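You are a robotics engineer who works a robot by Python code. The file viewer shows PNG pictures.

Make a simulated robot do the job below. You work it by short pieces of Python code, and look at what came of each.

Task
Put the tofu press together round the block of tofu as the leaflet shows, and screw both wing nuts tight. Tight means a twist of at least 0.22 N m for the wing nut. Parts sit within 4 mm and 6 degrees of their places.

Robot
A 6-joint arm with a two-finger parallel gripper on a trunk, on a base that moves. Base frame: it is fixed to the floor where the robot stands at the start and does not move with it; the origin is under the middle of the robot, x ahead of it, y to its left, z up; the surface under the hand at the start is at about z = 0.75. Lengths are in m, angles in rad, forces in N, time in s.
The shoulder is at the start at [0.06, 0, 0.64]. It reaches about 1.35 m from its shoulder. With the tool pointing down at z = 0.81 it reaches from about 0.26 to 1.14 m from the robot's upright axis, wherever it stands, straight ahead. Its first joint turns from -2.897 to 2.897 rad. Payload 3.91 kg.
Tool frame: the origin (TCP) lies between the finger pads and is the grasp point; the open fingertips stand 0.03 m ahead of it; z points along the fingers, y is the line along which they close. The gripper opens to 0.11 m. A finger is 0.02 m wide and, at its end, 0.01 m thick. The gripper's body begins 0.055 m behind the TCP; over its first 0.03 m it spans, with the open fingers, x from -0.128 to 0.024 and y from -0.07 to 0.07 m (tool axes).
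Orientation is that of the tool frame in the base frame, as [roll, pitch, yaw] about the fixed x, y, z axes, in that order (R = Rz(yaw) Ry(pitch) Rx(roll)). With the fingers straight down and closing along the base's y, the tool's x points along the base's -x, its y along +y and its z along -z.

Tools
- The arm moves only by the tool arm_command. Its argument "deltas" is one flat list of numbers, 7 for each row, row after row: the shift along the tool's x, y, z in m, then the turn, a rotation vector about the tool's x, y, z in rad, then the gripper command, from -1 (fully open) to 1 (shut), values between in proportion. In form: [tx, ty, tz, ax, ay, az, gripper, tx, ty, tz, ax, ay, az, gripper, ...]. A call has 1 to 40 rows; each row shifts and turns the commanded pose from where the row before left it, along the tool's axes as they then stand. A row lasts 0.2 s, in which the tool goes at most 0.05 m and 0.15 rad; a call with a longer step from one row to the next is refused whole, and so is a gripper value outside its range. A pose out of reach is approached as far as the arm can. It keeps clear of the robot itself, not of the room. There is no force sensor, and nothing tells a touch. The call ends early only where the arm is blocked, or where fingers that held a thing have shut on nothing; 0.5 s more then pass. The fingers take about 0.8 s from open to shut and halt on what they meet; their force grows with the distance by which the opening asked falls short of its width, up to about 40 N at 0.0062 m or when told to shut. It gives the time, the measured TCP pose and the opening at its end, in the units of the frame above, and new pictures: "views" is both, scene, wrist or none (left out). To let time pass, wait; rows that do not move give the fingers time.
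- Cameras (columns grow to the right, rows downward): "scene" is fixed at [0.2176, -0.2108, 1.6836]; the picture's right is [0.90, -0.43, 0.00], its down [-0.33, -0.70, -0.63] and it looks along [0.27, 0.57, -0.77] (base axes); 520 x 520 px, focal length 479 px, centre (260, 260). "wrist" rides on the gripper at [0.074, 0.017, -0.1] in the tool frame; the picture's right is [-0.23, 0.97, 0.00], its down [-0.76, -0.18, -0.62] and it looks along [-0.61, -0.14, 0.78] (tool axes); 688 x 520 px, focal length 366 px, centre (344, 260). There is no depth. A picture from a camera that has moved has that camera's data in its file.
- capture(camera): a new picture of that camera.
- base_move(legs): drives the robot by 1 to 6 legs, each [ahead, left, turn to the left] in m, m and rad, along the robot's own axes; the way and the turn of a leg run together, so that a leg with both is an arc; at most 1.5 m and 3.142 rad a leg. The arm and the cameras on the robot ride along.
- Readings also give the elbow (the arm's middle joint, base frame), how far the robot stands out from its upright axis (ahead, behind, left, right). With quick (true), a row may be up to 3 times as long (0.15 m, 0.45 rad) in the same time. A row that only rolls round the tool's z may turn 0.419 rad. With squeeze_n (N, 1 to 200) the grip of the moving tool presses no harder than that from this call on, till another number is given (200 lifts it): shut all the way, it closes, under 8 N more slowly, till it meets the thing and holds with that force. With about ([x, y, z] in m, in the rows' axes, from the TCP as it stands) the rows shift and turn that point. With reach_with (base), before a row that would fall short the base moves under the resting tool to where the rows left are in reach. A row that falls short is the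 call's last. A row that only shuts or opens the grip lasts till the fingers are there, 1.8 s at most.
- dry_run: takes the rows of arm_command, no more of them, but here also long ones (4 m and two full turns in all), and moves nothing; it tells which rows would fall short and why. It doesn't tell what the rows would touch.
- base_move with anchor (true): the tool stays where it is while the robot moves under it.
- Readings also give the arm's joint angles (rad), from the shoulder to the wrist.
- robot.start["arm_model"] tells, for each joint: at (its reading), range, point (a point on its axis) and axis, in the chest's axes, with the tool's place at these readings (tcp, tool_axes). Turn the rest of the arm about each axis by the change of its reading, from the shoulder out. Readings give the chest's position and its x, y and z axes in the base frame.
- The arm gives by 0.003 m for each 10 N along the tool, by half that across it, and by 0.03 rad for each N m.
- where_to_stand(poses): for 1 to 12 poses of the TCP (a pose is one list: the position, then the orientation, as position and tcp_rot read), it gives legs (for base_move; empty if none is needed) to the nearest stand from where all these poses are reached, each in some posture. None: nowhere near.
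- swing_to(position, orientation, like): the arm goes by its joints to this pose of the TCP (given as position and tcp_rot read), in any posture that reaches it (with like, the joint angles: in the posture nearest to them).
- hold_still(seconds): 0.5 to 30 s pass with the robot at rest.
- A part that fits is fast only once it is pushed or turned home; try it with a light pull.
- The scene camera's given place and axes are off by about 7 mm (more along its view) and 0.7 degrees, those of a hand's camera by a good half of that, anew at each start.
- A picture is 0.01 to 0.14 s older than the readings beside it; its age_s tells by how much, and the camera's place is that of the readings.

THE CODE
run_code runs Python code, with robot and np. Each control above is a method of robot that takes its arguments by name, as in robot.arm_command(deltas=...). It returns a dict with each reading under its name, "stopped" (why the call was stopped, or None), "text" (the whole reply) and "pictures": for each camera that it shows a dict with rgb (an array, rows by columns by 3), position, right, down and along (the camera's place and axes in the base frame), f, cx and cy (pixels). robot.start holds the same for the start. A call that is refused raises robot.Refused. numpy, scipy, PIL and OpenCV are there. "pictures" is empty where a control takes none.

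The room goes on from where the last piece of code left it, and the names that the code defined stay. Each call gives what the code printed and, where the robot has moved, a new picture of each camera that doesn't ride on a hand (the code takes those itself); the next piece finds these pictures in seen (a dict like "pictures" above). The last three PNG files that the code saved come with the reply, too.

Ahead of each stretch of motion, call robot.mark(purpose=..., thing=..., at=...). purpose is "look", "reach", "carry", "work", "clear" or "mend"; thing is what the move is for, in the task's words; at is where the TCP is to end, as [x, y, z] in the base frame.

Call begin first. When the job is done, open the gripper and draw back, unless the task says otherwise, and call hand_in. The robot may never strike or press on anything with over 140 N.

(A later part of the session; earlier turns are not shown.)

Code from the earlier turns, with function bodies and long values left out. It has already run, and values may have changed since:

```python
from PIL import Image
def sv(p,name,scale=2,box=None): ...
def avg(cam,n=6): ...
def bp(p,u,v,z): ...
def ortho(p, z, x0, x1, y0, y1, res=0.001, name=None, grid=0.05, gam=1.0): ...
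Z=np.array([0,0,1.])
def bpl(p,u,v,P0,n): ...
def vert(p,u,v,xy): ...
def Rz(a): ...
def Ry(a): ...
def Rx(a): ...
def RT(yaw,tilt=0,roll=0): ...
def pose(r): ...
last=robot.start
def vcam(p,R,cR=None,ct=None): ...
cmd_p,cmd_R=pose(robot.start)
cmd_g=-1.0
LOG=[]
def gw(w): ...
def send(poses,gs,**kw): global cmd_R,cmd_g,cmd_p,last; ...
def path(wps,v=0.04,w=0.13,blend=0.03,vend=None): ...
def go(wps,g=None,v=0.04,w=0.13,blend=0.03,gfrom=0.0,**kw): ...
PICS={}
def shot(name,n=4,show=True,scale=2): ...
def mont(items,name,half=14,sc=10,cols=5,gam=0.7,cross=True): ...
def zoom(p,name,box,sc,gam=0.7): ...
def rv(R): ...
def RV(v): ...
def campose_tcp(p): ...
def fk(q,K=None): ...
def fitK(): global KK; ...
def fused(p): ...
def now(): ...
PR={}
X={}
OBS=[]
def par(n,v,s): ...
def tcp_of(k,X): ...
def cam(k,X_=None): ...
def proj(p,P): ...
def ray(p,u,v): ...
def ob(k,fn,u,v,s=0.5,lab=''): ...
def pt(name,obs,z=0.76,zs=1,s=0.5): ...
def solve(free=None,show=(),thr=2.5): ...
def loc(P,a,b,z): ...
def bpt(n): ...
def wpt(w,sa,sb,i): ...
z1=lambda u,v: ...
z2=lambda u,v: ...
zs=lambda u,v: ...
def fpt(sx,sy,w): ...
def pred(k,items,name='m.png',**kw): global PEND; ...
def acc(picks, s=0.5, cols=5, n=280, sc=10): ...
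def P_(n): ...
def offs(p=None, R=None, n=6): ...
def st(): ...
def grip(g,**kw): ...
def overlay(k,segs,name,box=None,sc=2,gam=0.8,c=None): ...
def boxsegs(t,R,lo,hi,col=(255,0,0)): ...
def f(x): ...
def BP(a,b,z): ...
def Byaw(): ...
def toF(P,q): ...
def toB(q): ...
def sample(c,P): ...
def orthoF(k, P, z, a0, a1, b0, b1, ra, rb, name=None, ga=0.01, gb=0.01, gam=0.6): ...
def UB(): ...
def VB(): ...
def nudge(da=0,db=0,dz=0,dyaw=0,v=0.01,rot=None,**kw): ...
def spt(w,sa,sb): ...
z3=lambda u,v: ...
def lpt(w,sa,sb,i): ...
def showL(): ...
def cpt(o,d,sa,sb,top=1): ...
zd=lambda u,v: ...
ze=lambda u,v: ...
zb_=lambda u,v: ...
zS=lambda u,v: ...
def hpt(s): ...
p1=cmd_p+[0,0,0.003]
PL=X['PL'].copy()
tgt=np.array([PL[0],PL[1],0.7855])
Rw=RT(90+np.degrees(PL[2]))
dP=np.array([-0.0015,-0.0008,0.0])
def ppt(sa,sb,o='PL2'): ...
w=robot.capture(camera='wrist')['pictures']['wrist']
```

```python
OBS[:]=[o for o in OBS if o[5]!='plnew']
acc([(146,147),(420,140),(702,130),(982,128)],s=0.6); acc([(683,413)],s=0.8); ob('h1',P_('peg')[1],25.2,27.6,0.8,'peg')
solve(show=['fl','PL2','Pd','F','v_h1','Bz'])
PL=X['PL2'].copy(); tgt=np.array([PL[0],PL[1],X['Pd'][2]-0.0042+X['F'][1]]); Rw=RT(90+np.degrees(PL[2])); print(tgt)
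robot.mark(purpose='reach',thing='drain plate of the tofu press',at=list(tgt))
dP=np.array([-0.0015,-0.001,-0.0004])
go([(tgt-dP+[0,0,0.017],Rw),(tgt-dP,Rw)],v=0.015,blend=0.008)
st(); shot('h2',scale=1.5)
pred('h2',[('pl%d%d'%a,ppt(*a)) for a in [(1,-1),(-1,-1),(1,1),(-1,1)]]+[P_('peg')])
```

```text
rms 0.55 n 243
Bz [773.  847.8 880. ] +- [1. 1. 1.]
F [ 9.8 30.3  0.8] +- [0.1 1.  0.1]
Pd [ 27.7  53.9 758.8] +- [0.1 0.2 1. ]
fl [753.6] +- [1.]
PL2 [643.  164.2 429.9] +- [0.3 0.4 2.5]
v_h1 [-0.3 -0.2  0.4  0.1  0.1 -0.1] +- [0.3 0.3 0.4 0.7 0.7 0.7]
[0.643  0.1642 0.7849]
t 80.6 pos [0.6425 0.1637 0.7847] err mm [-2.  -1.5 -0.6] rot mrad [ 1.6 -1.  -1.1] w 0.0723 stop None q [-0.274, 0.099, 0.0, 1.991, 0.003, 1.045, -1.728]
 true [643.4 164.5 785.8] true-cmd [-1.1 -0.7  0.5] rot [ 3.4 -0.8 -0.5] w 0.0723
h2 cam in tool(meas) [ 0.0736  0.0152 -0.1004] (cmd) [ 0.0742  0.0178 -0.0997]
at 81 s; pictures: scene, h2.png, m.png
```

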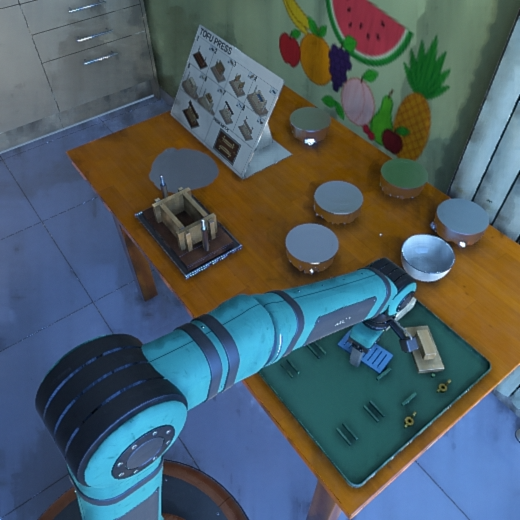

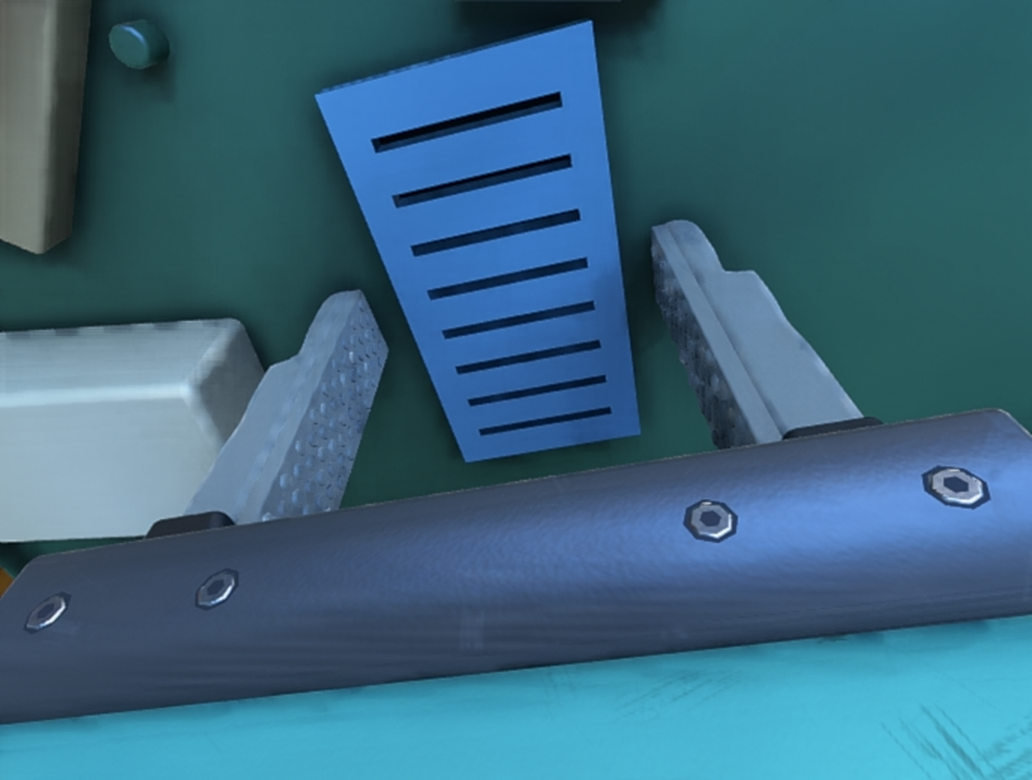

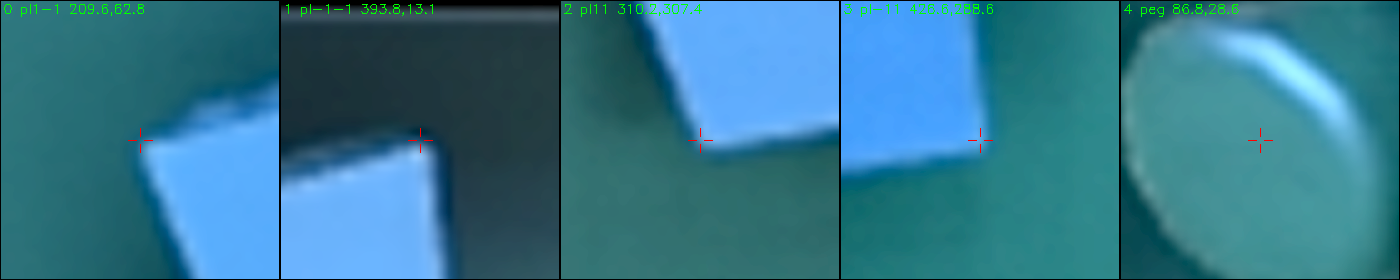

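```python
acc([(142,149),(430,140),(702,154),(987,149)])
solve(show=['fl','PL2','Pd','F','v_h2','Bz'])
t,R=tcp_of('h2',X); print('plate top in tool',R.T@(loc(X['PL2'],0,0,X['Pd'][2])-t))
grip(1,squeeze_n=15); st()
robot.mark(purpose='carry',thing='drain plate of the tofu press',at=list(BP(0,0,0.865)))
go([(cmd_p+[0,0,0.06],cmd_R)],v=0.03)
shot('h3',scale=1.5)
par('HP',[0,0,0.0265,0,0,0],[.003,.003,.003,.03,.03,.03])
def inh(n,x,y,z=0): return lambda X:X[n][:3]+RV(X[n][3:])@np.array([x(X) if callable(x) else x,y(X) if callable(y) else y,z])
pred('h3',[('T%d%d'%(sx,sy),inh('HP',lambda X,s=sx:s*X['Pd'][1],lambda X,s=sy:s*X['Pd'][0])) for sx in (1,-1) for sy in (-1,1)])
```

```text
rms 0.55 n 247
Bz [772.9 847.7 879.9] +- [1. 1. 1.]
F [ 9.8 30.4  0.8] +- [0.1 1.  0.1]
Pd [ 27.8  53.9 759. ] +- [0.1 0.2 1. ]
fl [753.7] +- [1.]
PL2 [642.8 164.2 430.2] +- [0.3 0.4 1.7]
v_h2 [ 0.1 -0.  -0.3 -0.1  0.  -0. ] +- [0.3 0.3 0.3 0.7 0.7 0.7]
plate top in tool [0.0001 0.0007 0.0265]
t 83.9 pos [0.6424 0.1635 0.7846] err mm [-2.1 -1.7 -0.7] rot mrad [-1.4  5.5 -1.1] w 0.0545 stop None q [-0.274, 0.101, 0.0, 1.991, 0.002, 1.049, -1.728]
 true [643.3 164.1 785. ] true-cmd [-1.2 -1.1 -0.2] rot [-0.1  4.6 -0.9] w 0.0545
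t 85.2 pos [0.6426 0.1638 0.8444] err mm [-1.9 -1.4 -0.9] rot mrad [-2.3  7.3 -1.1] w 0.0545 stop None q [-0.272, 0.063, 0.0, 1.92, 0.0, 1.161, -1.728]
h3 cam in tool(meas) [ 0.0735  0.016  -0.1004] (cmd) [ 0.0741  0.0176 -0.0995]
at 85 s; pictures: scene, h3.png, m.png
```

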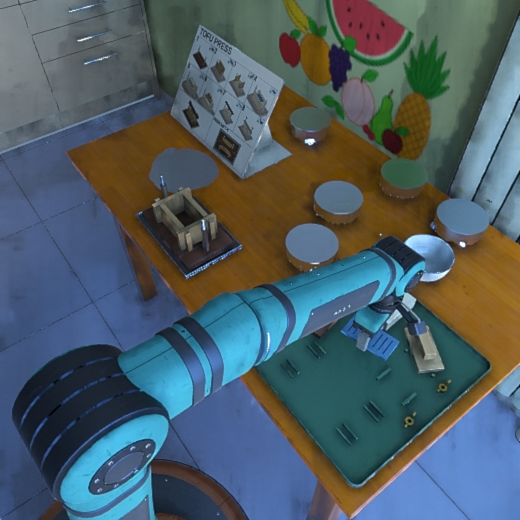

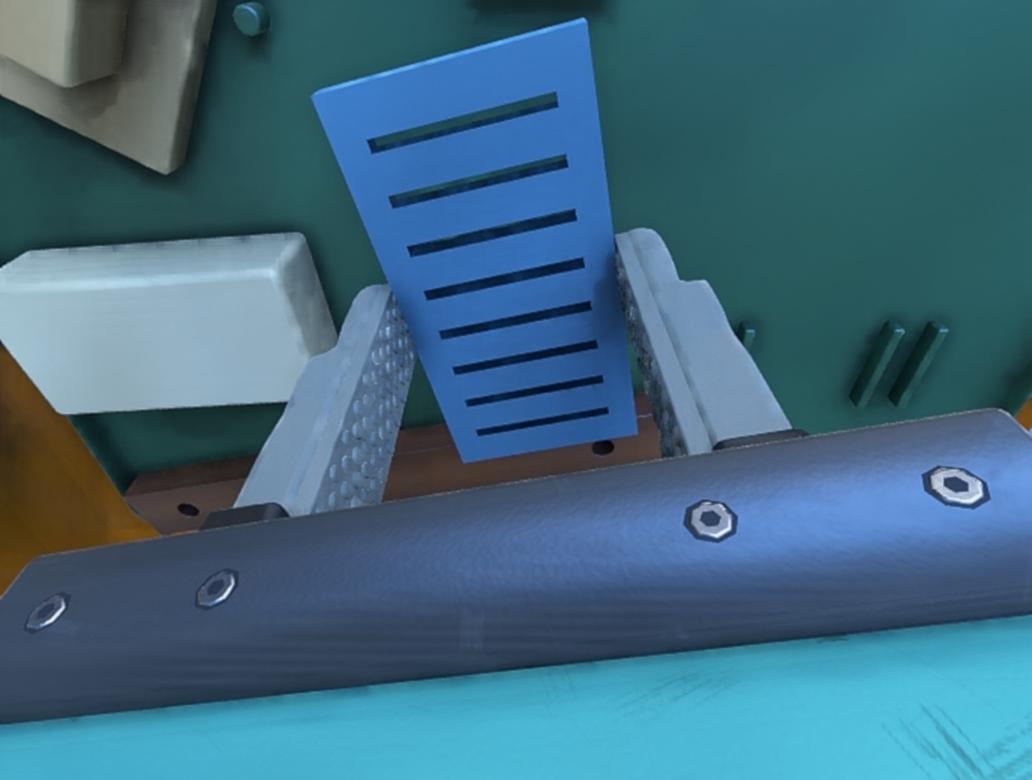

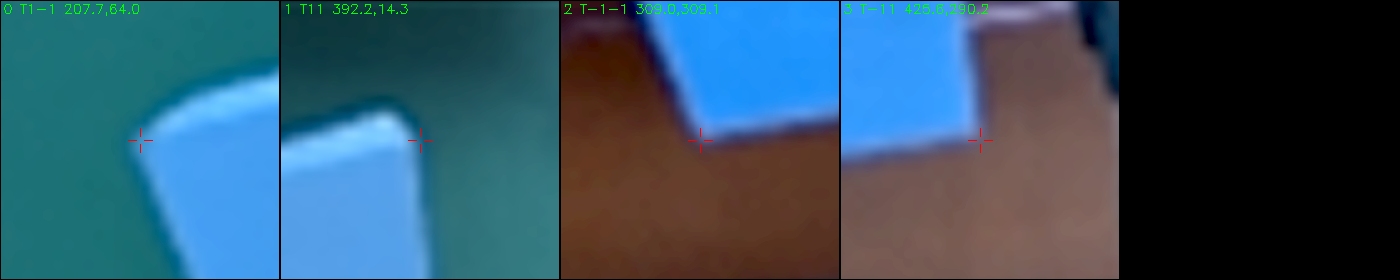

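```python
acc([(136,143),(418,137),(700,139),(980,141)])
solve(free=['HP'],show=['HP'])
tgt=BP(0.0004,-0.001,0.869); Rw=RV([-0.003,-0.004,0.001])@RT(90+Byaw()); dP=np.array([-0.0003,-0.0009,0.0013])
go([(cmd_p+[0,0,0.04],cmd_R),(BP(0.02,-0.17,0.94),RT(104)),(np.r_[tgt[:2]-dP[:2],0.94],Rw),(tgt-dP,Rw)],v=0.036,blend=0.025)
t,R=st(); shot('h4')
print(toB(t+R@X['HP'][:3])*1e3, rv(R@RT(90+Byaw()).T)*1e3)
orthoF('h4',X['B'],X['Bz'][0]+0.06,-0.06,0.06,-0.07,0.09,0.00012,0.00015,'z1.png',ga=0.005,gb=0.005,gam=0.8);
```

```text
rms 0.55 n 251
HP [ 0.  -0.  26.4 -2.2  1.8 -1.1] +- [0.1 0.1 0.3 8.2 4.5 1.7]
t 90.0 pos [0.4106 0.6701 0.8679] err mm [-1.5 -1.7  0.2] rot mrad [-1.2 -0.5 -1. ] w 0.0545 stop None q [-1.091, 0.293, 0.0, 1.578, -0.005, 1.269, -0.681]
 true [410.3 670.2 868.1] true-cmd [-1.8 -1.6  0.4] rot [ 0.3  0.6 -1.1] w 0.0545
h4 cam in tool(meas) [ 0.0732  0.0173 -0.1002] (cmd) [ 0.0745  0.0192 -0.1005]
[ -1.0954  -1.5378 841.7702] [-2.7015 -3.3666 -0.1187]
at 90 s; pictures: scene, h4.png, z1.png
```

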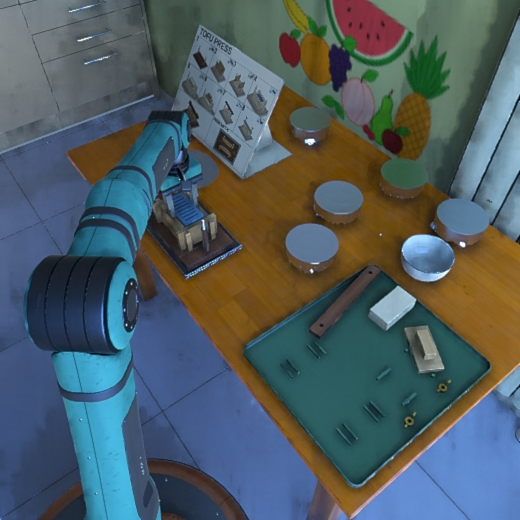

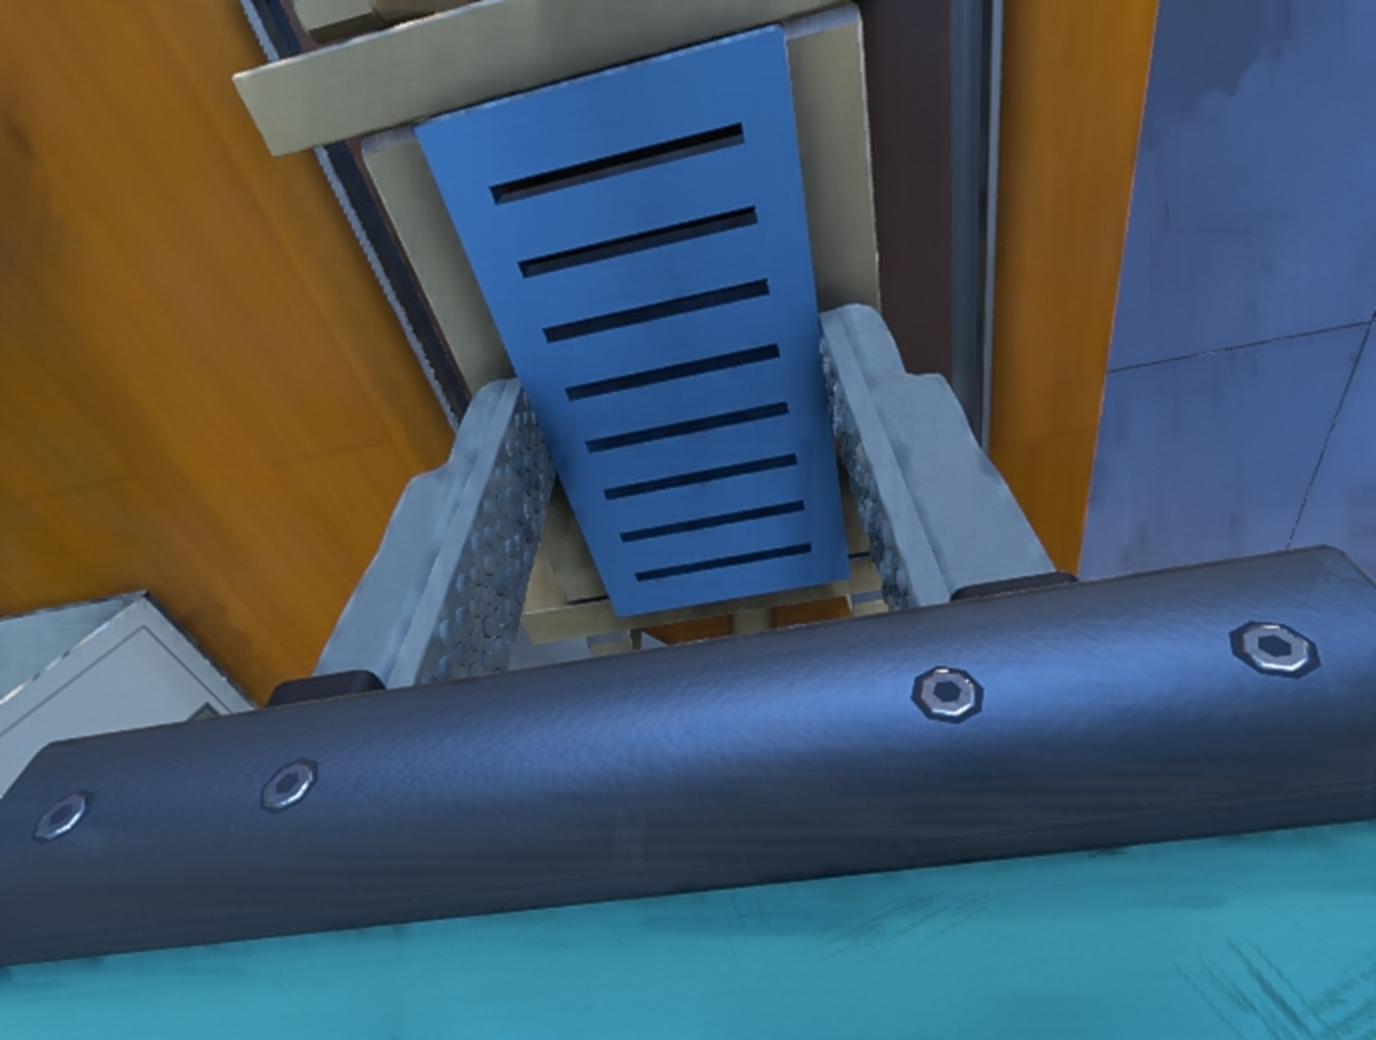

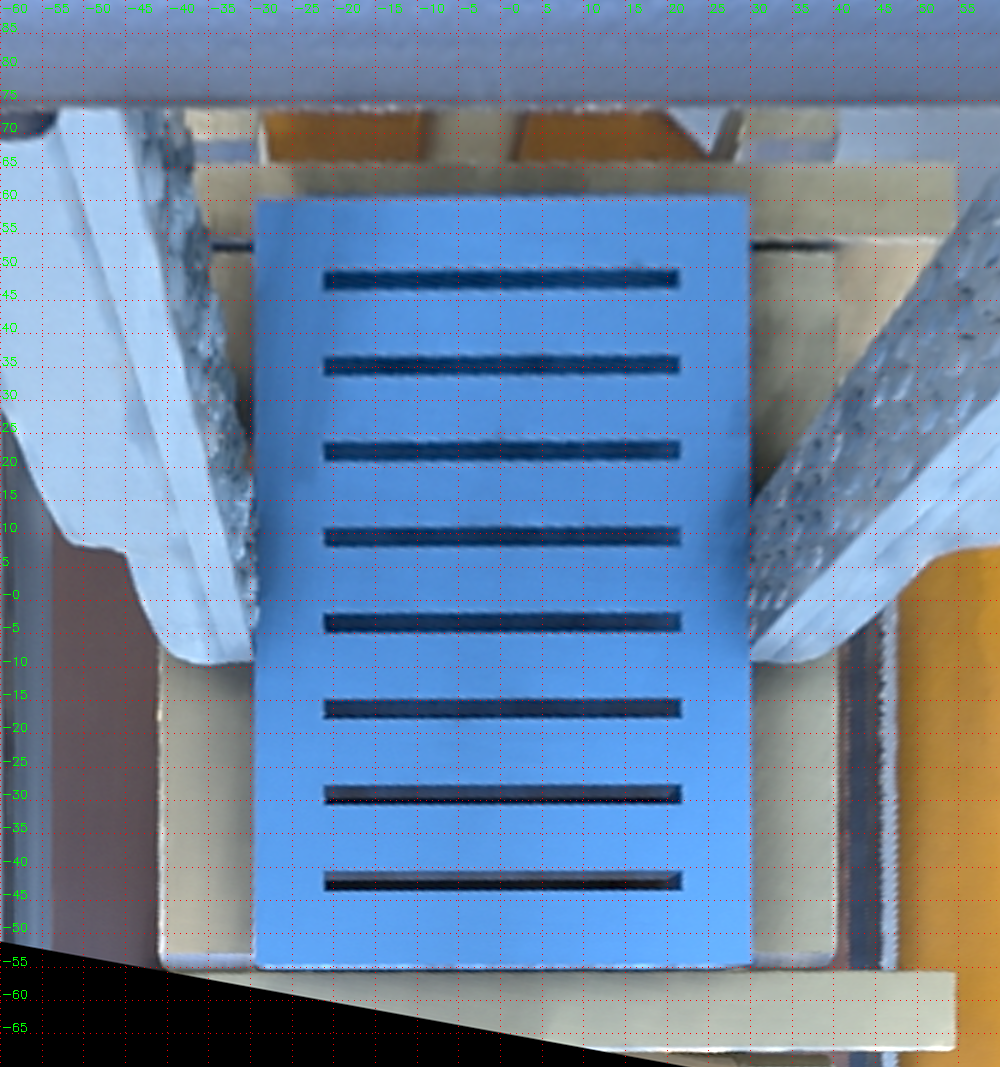

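```python
p1=cmd_p+(UB()*0.7+VB()*0.5-Z*1.5)/1e3
go([(p1,cmd_R),(p1-Z*0.0035,cmd_R)],v=0.004,blend=0.001)
t,R=st(); shot('h5',show=False)
print(toB(t+R@X['HP'][:3])*1e3, rv(R@RT(90+Byaw()).T)*1e3)
orthoF('h5',X['B'],X['Bz'][0]+0.06,-0.05,0.05,-0.07,0.07,0.0001,0.00012,'z1.png',ga=0.005,gb=0.005,gam=0.8)
pred('h5',[('T%d%d'%(sx,sy),inh('HP',lambda X,s=sx:s*X['Pd'][1],lambda X,s=sy:s*X['Pd'][0])) for sx in (1,-1) for sy in (-1,1)])
```

```text
t 91.2 pos [0.4108 0.6718 0.8637] err mm [-1.9 -0.7  1. ] rot mrad [-0.8  2.6 -0. ] w 0.0545 stop None q [-1.091, 0.298, 0.0, 1.578, -0.003, 1.265, -0.682]
 true [411.1 672.  864.3] true-cmd [-1.6 -0.5  1.6] rot [-0.3  3.1 -0.6] w 0.0545
h5 cam in tool(meas) [ 0.0734  0.0158 -0.1011] (cmd) [ 0.0737  0.0176 -0.1022]
[ -0.0233   0.0208 837.9575] [-3.3021 -0.868   0.3744]
at 91 s; pictures: scene, z1.png, m.png
```

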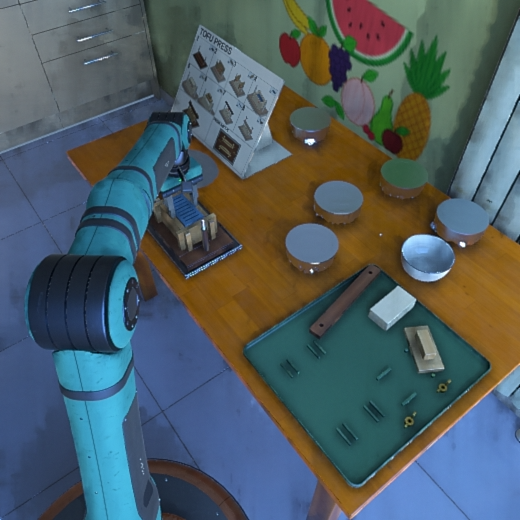

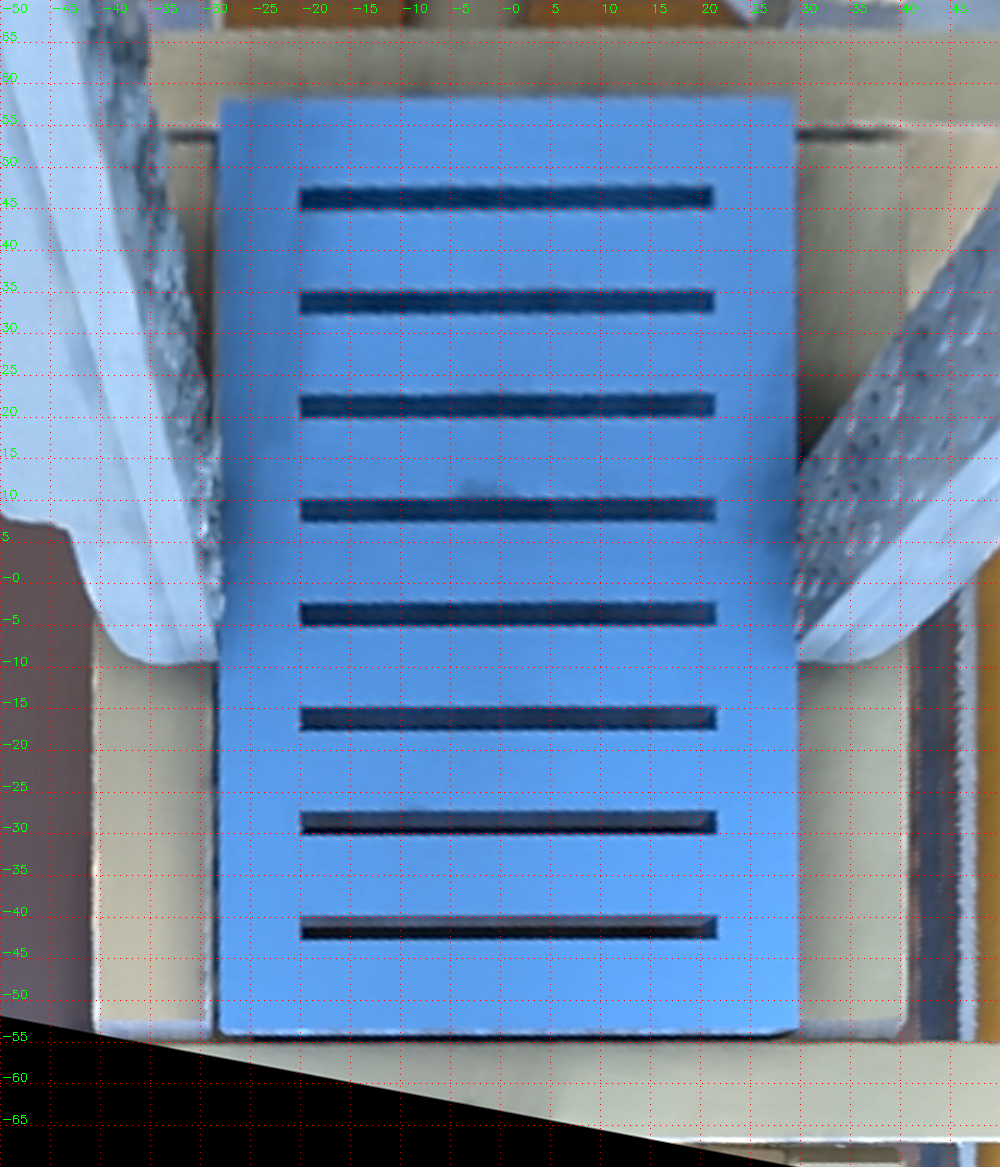

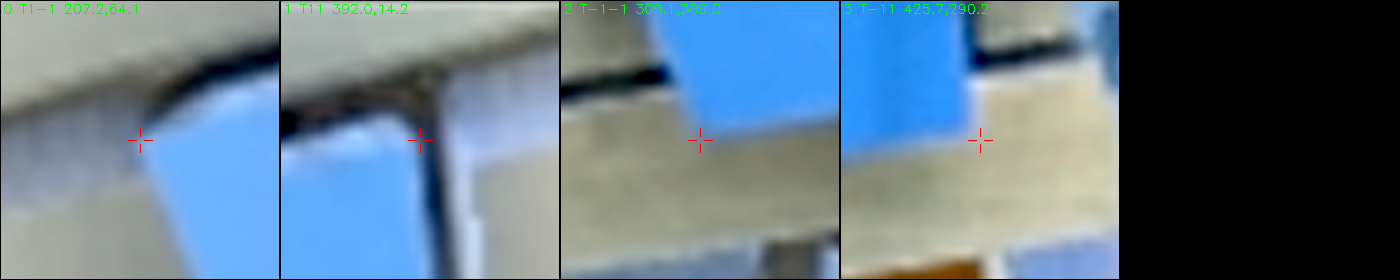

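```python
p1=cmd_p-Z*0.0012
send([(p1,cmd_R)],[1]); t,R=st(); shot('h6',show=False)
print(toB(t+R@X['HP'][:3])*1e3)
orthoF('h6',X['B'],X['Bz'][0]+0.06,-0.05,0.05,-0.07,0.07,0.0001,0.00012,'z1.png',ga=0.005,gb=0.005,gam=0.8)
pred('h6',[('T%d%d'%(sx,sy),inh('HP',lambda X,s=sx:s*X['Pd'][1],lambda X,s=sy:s*X['Pd'][0])) for sx in (1,-1) for sy in (-1,1)])
```

```text
t 91.5 pos [0.4108 0.6718 0.8637] err mm [-1.9 -0.7  2.2] rot mrad [-1.8  2.4 -0. ] w 0.0545 stop None q [-1.091, 0.298, 0.0, 1.578, -0.003, 1.264, -0.682]
 true [411.1 672.  864.3] true-cmd [-1.6 -0.4  2.8] rot [-0.3  2.9 -0.6] w 0.0545
h6 cam in tool(meas) [ 0.0736  0.016  -0.101 ] (cmd) [ 0.0737  0.0177 -0.1034]
[  0.0043   0.0661 837.9581]
at 92 s; pictures: scene, z1.png, m.png
```

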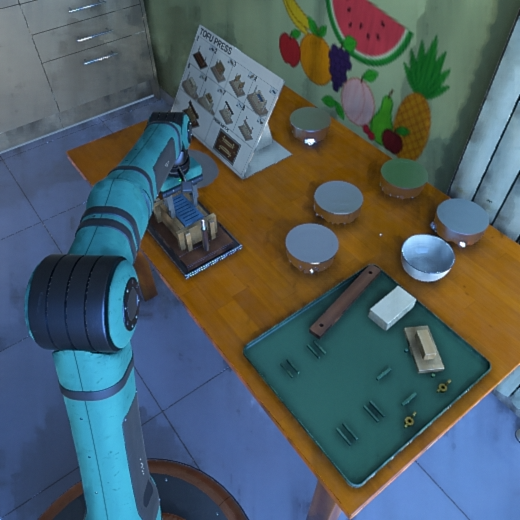

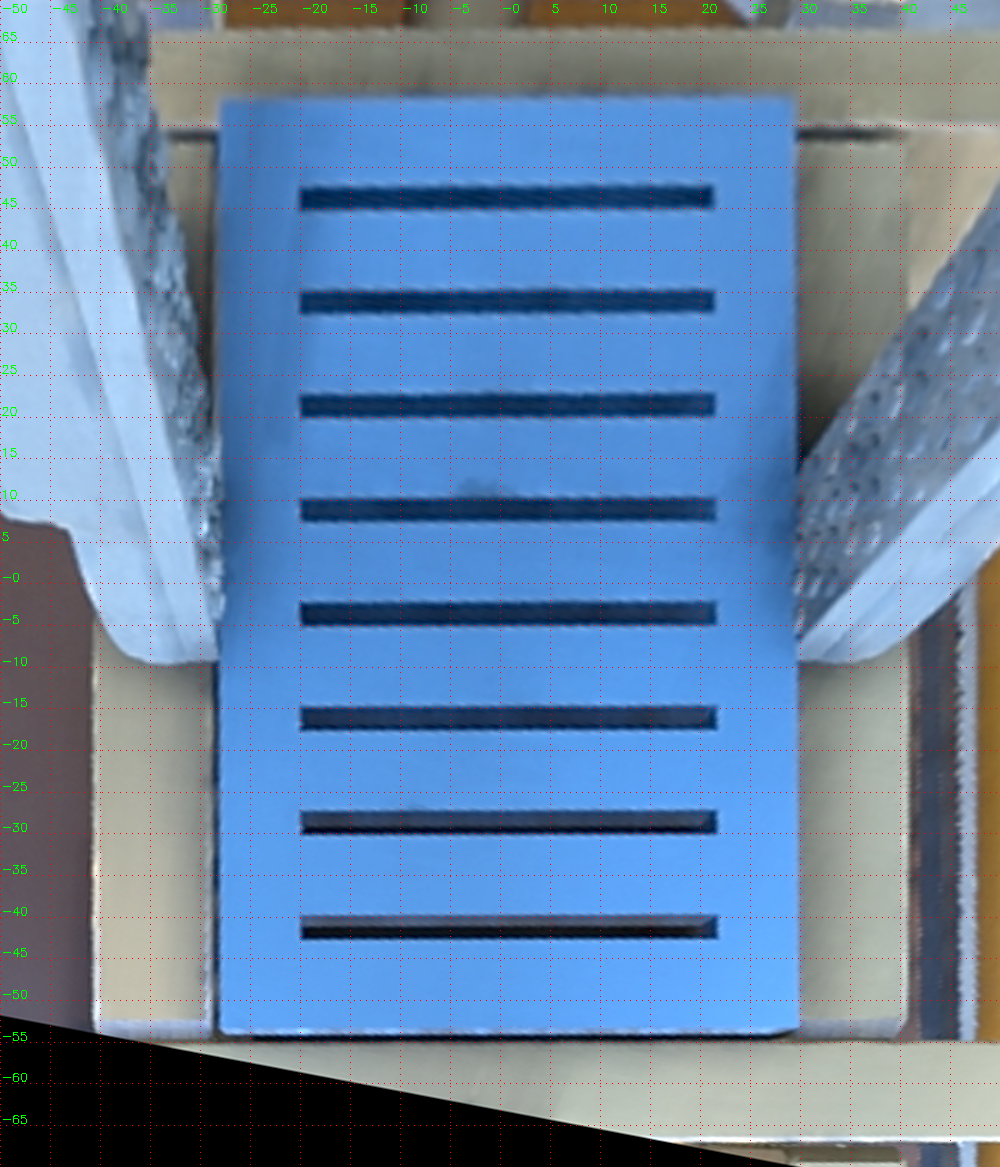

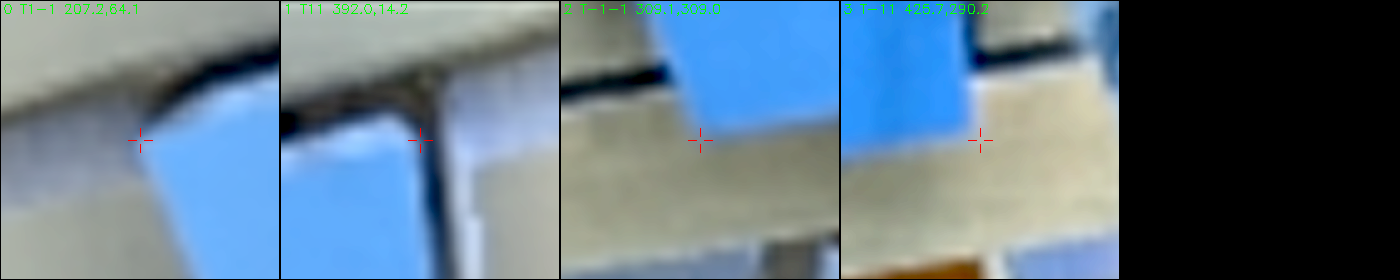

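```python
LOG[-1]['contact']=True
send([(cmd_p+Z*0.001,cmd_R)]*2,[1,gw(0.070)])
st(); shot('h7',scale=1.5)
orthoF('h7',X['B'],X['Bz'][0]+0.0055,-0.05,0.05,-0.07,0.07,0.00015,0.00015,'z1.png',ga=0.01,gb=0.01,gam=0.6);
```

```text
t 92.2 pos [0.4109 0.6711 0.8647] err mm [-1.8 -1.4  2.2] rot mrad [ 6.5  2.1 -1. ] w 0.0703 stop None q [-1.089, 0.297, 0.0, 1.58, -0.002, 1.26, -0.684]
 true [411.9 671.4 864.5] true-cmd [-0.7 -1.   2. ] rot [ 5.1  2.9 -1. ] w 0.0703
h7 cam in tool(meas) [ 0.0732  0.0147 -0.1005] (cmd) [ 0.0748  0.0168 -0.1022]
at 92 s; pictures: scene, h7.png, z1.png
```

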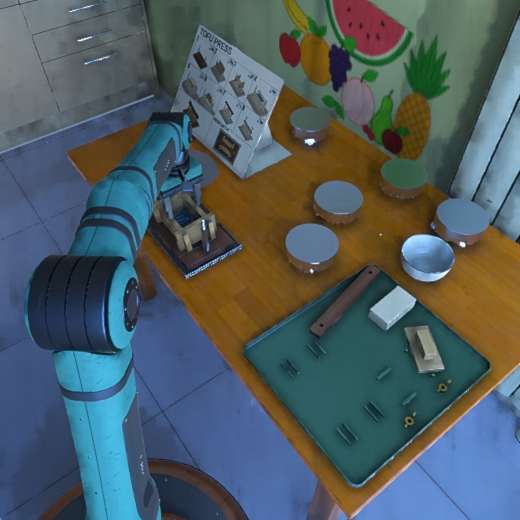

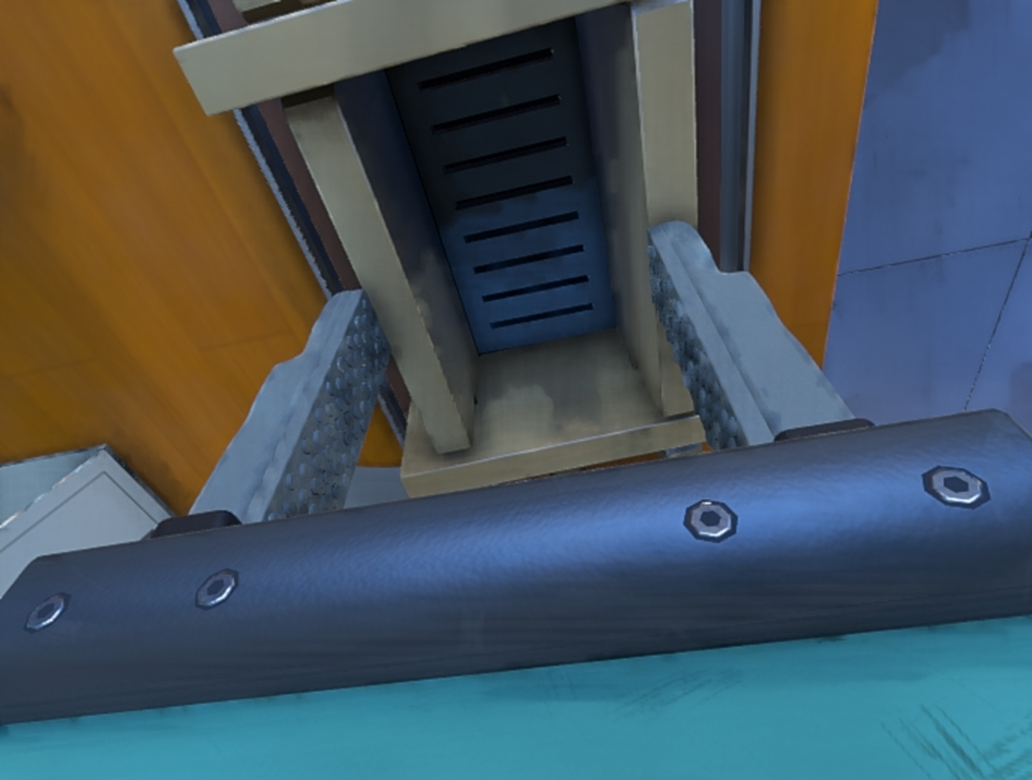

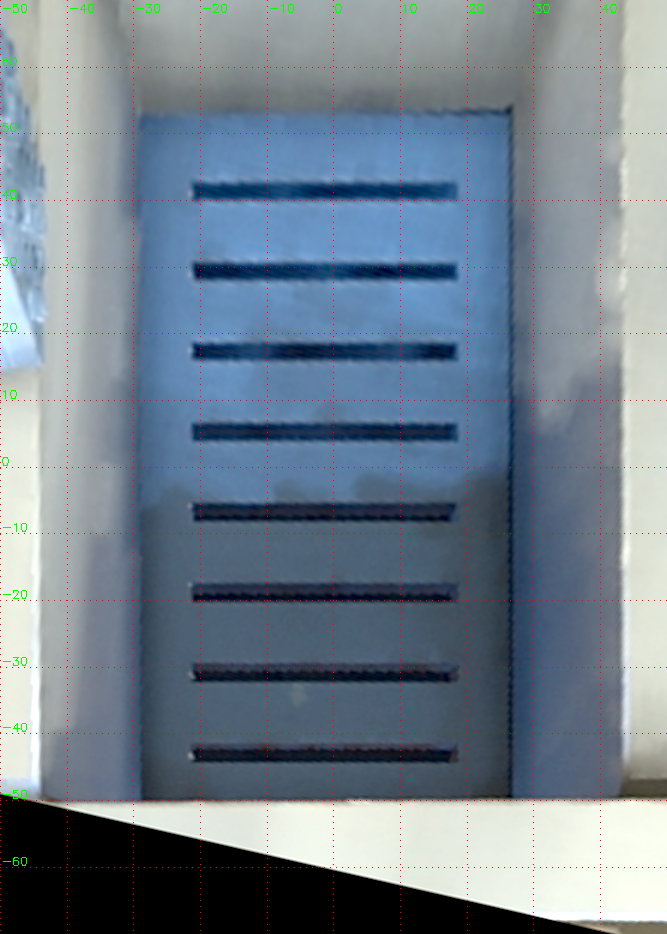

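```python
def RB(): return Rz(X['B'][2])
def frame_segs():
    z0=X['Bz'][0]; t=BP(0,0,z0); s=[]
    for a in (-0.035,0.035): s+=boxsegs(t,RB(),(a-0.006,-0.0545,0),(a+0.006,0.0535,0.06))
    for b in (-0.0616,0.0602): s+=boxsegs(t,RB(),(-0.055,b-0.006,0),(0.055,b+0.006,0.06),(0,255,0))
    return s
shot('h8',show=False)
overlay('h8',frame_segs(),'z1.png',(90,0,530,360),3.2)
PICS['S4']=avg('scene',6)
Image.fromarray(np.hstack([overlay(k,[],None,(140,175,235,265),7) for k in ('S3','S4')])).save('z2.png')
orthoF('h8',X['B'],X['Bz'][0]+0.06,-0.065,0.065,-0.07,0.08,0.00013,0.00013,'z3.png',ga=0.005,gb=0.005,gam=0.8);
```

```text
h8 cam in tool(meas) [ 0.0732  0.0147 -0.1005] (cmd) [ 0.0748  0.0168 -0.1022]
at 92 s; pictures: z1.png, z2.png, z3.png
```

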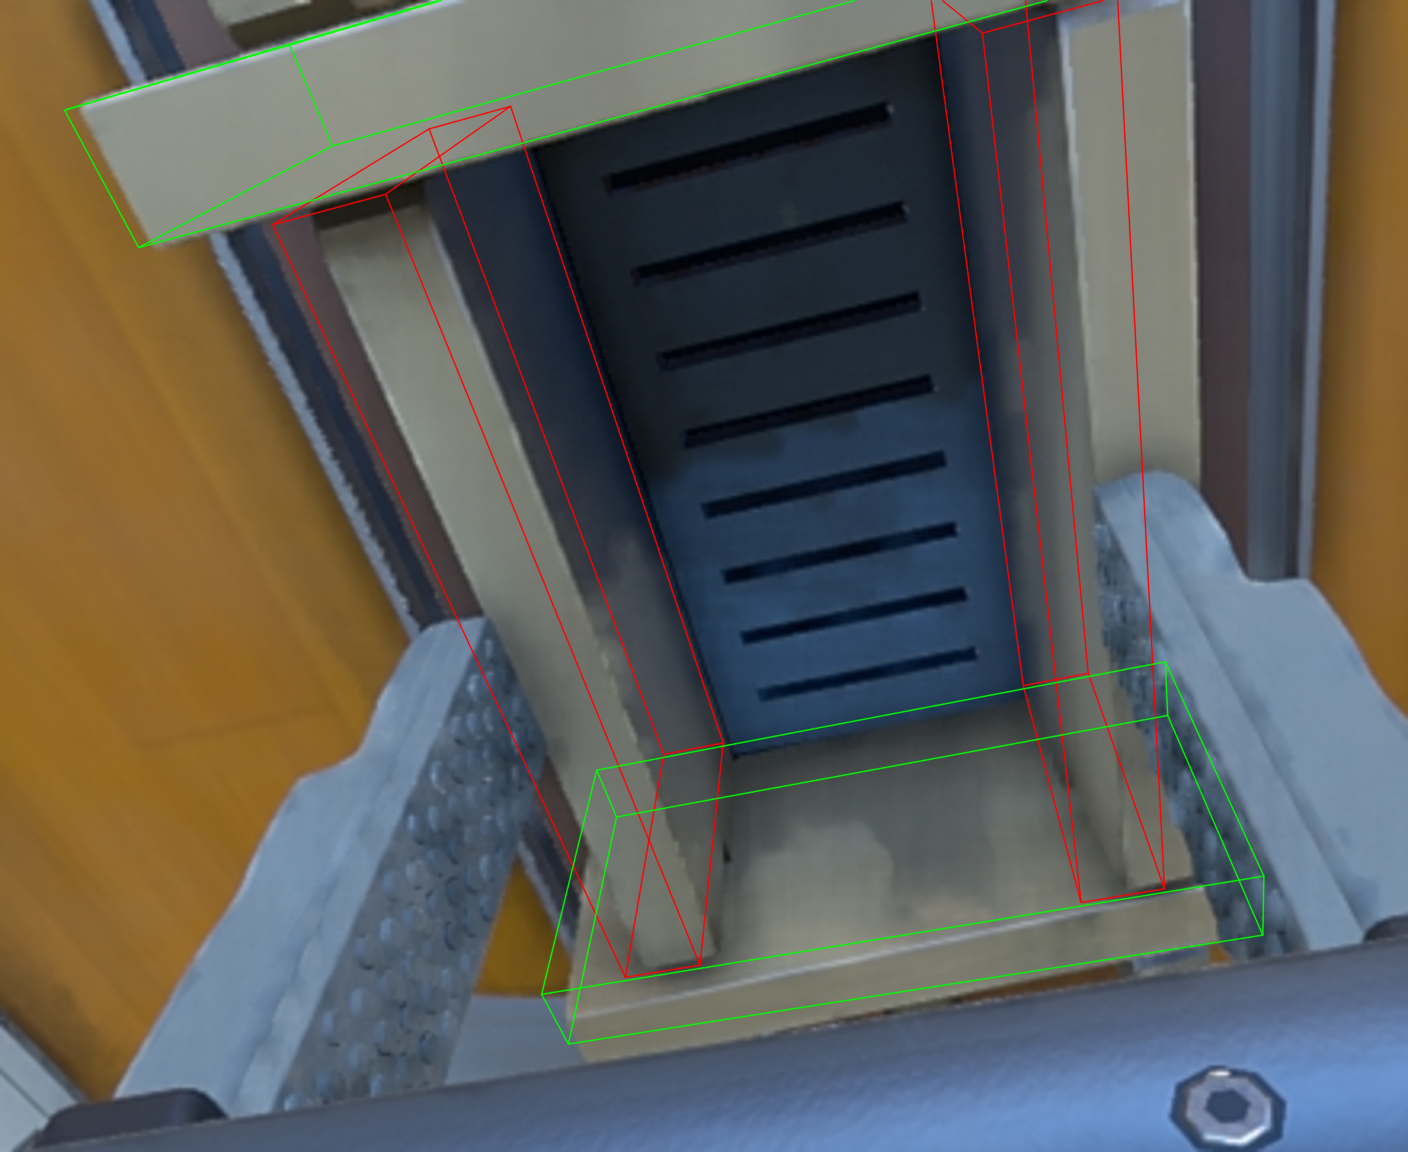

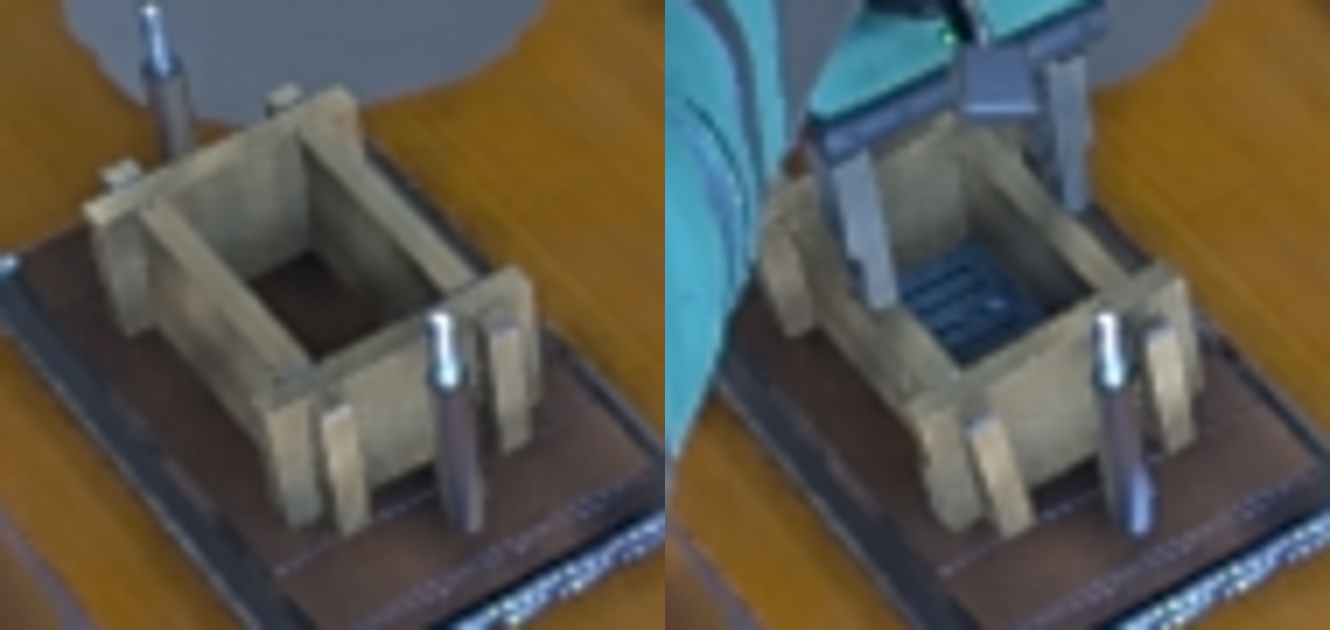

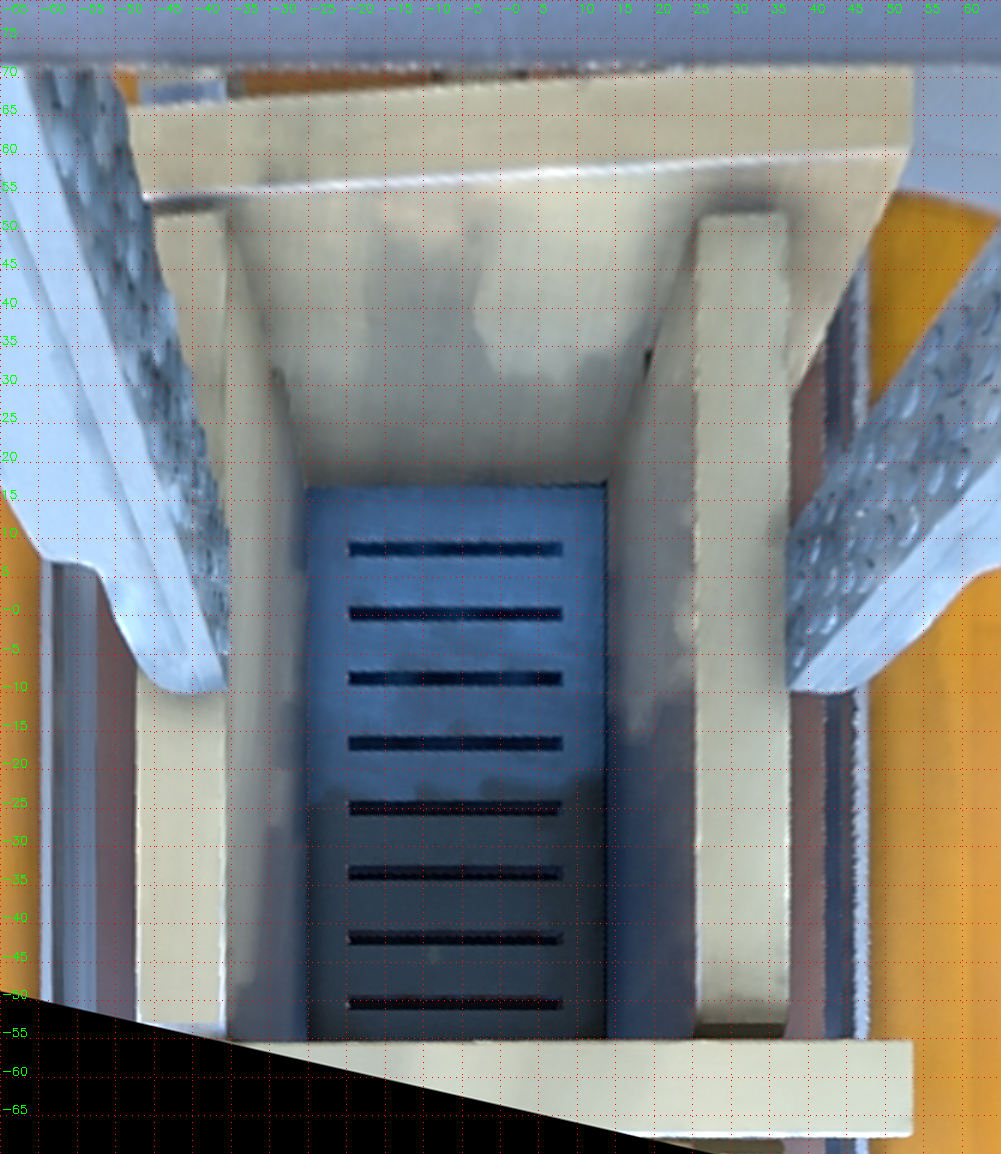

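```python
LOG[-1]['contact']=True
robot.mark(purpose='mend',thing='walls of the tofu press',at=list(cmd_p+UB()*0.0065+Z*0.03))
p1=cmd_p+UB()*0.0065
ps=path([(p1,cmd_R)],v=0.002)+[(p1+Z*z,cmd_R) for z in (0.001,0.004,0.010,0.019,0.027,0.03)]
send(ps,[cmd_g]*len(ps))
st(); shot('h9',show=False)
overlay('h9',frame_segs(),'z1.png',(110,0,530,340),3.2)
orthoF('h9',X['B'],X['Bz'][0]+0.06,-0.065,0.065,-0.07,0.08,0.00013,0.00013,'z3.png',ga=0.005,gb=0.005,gam=0.8);
```

```text
t 95.2 pos [0.4174 0.672  0.8921] err mm [-1.7 -1.8 -0.4] rot mrad [ 4.5  1.7 -1. ] w 0.0704 stop None q [-1.084, 0.293, 0.0, 1.531, -0.002, 1.312, -0.691]
 true [417.5 673.2 893.1] true-cmd [-1.5 -0.6  0.6] rot [ 4.8  2.4 -0.6] w 0.0704
h9 cam in tool(meas) [ 0.0713  0.0156 -0.1013] (cmd) [ 0.0731  0.0176 -0.1006]
at 95 s; pictures: scene, z1.png, z3.png
```

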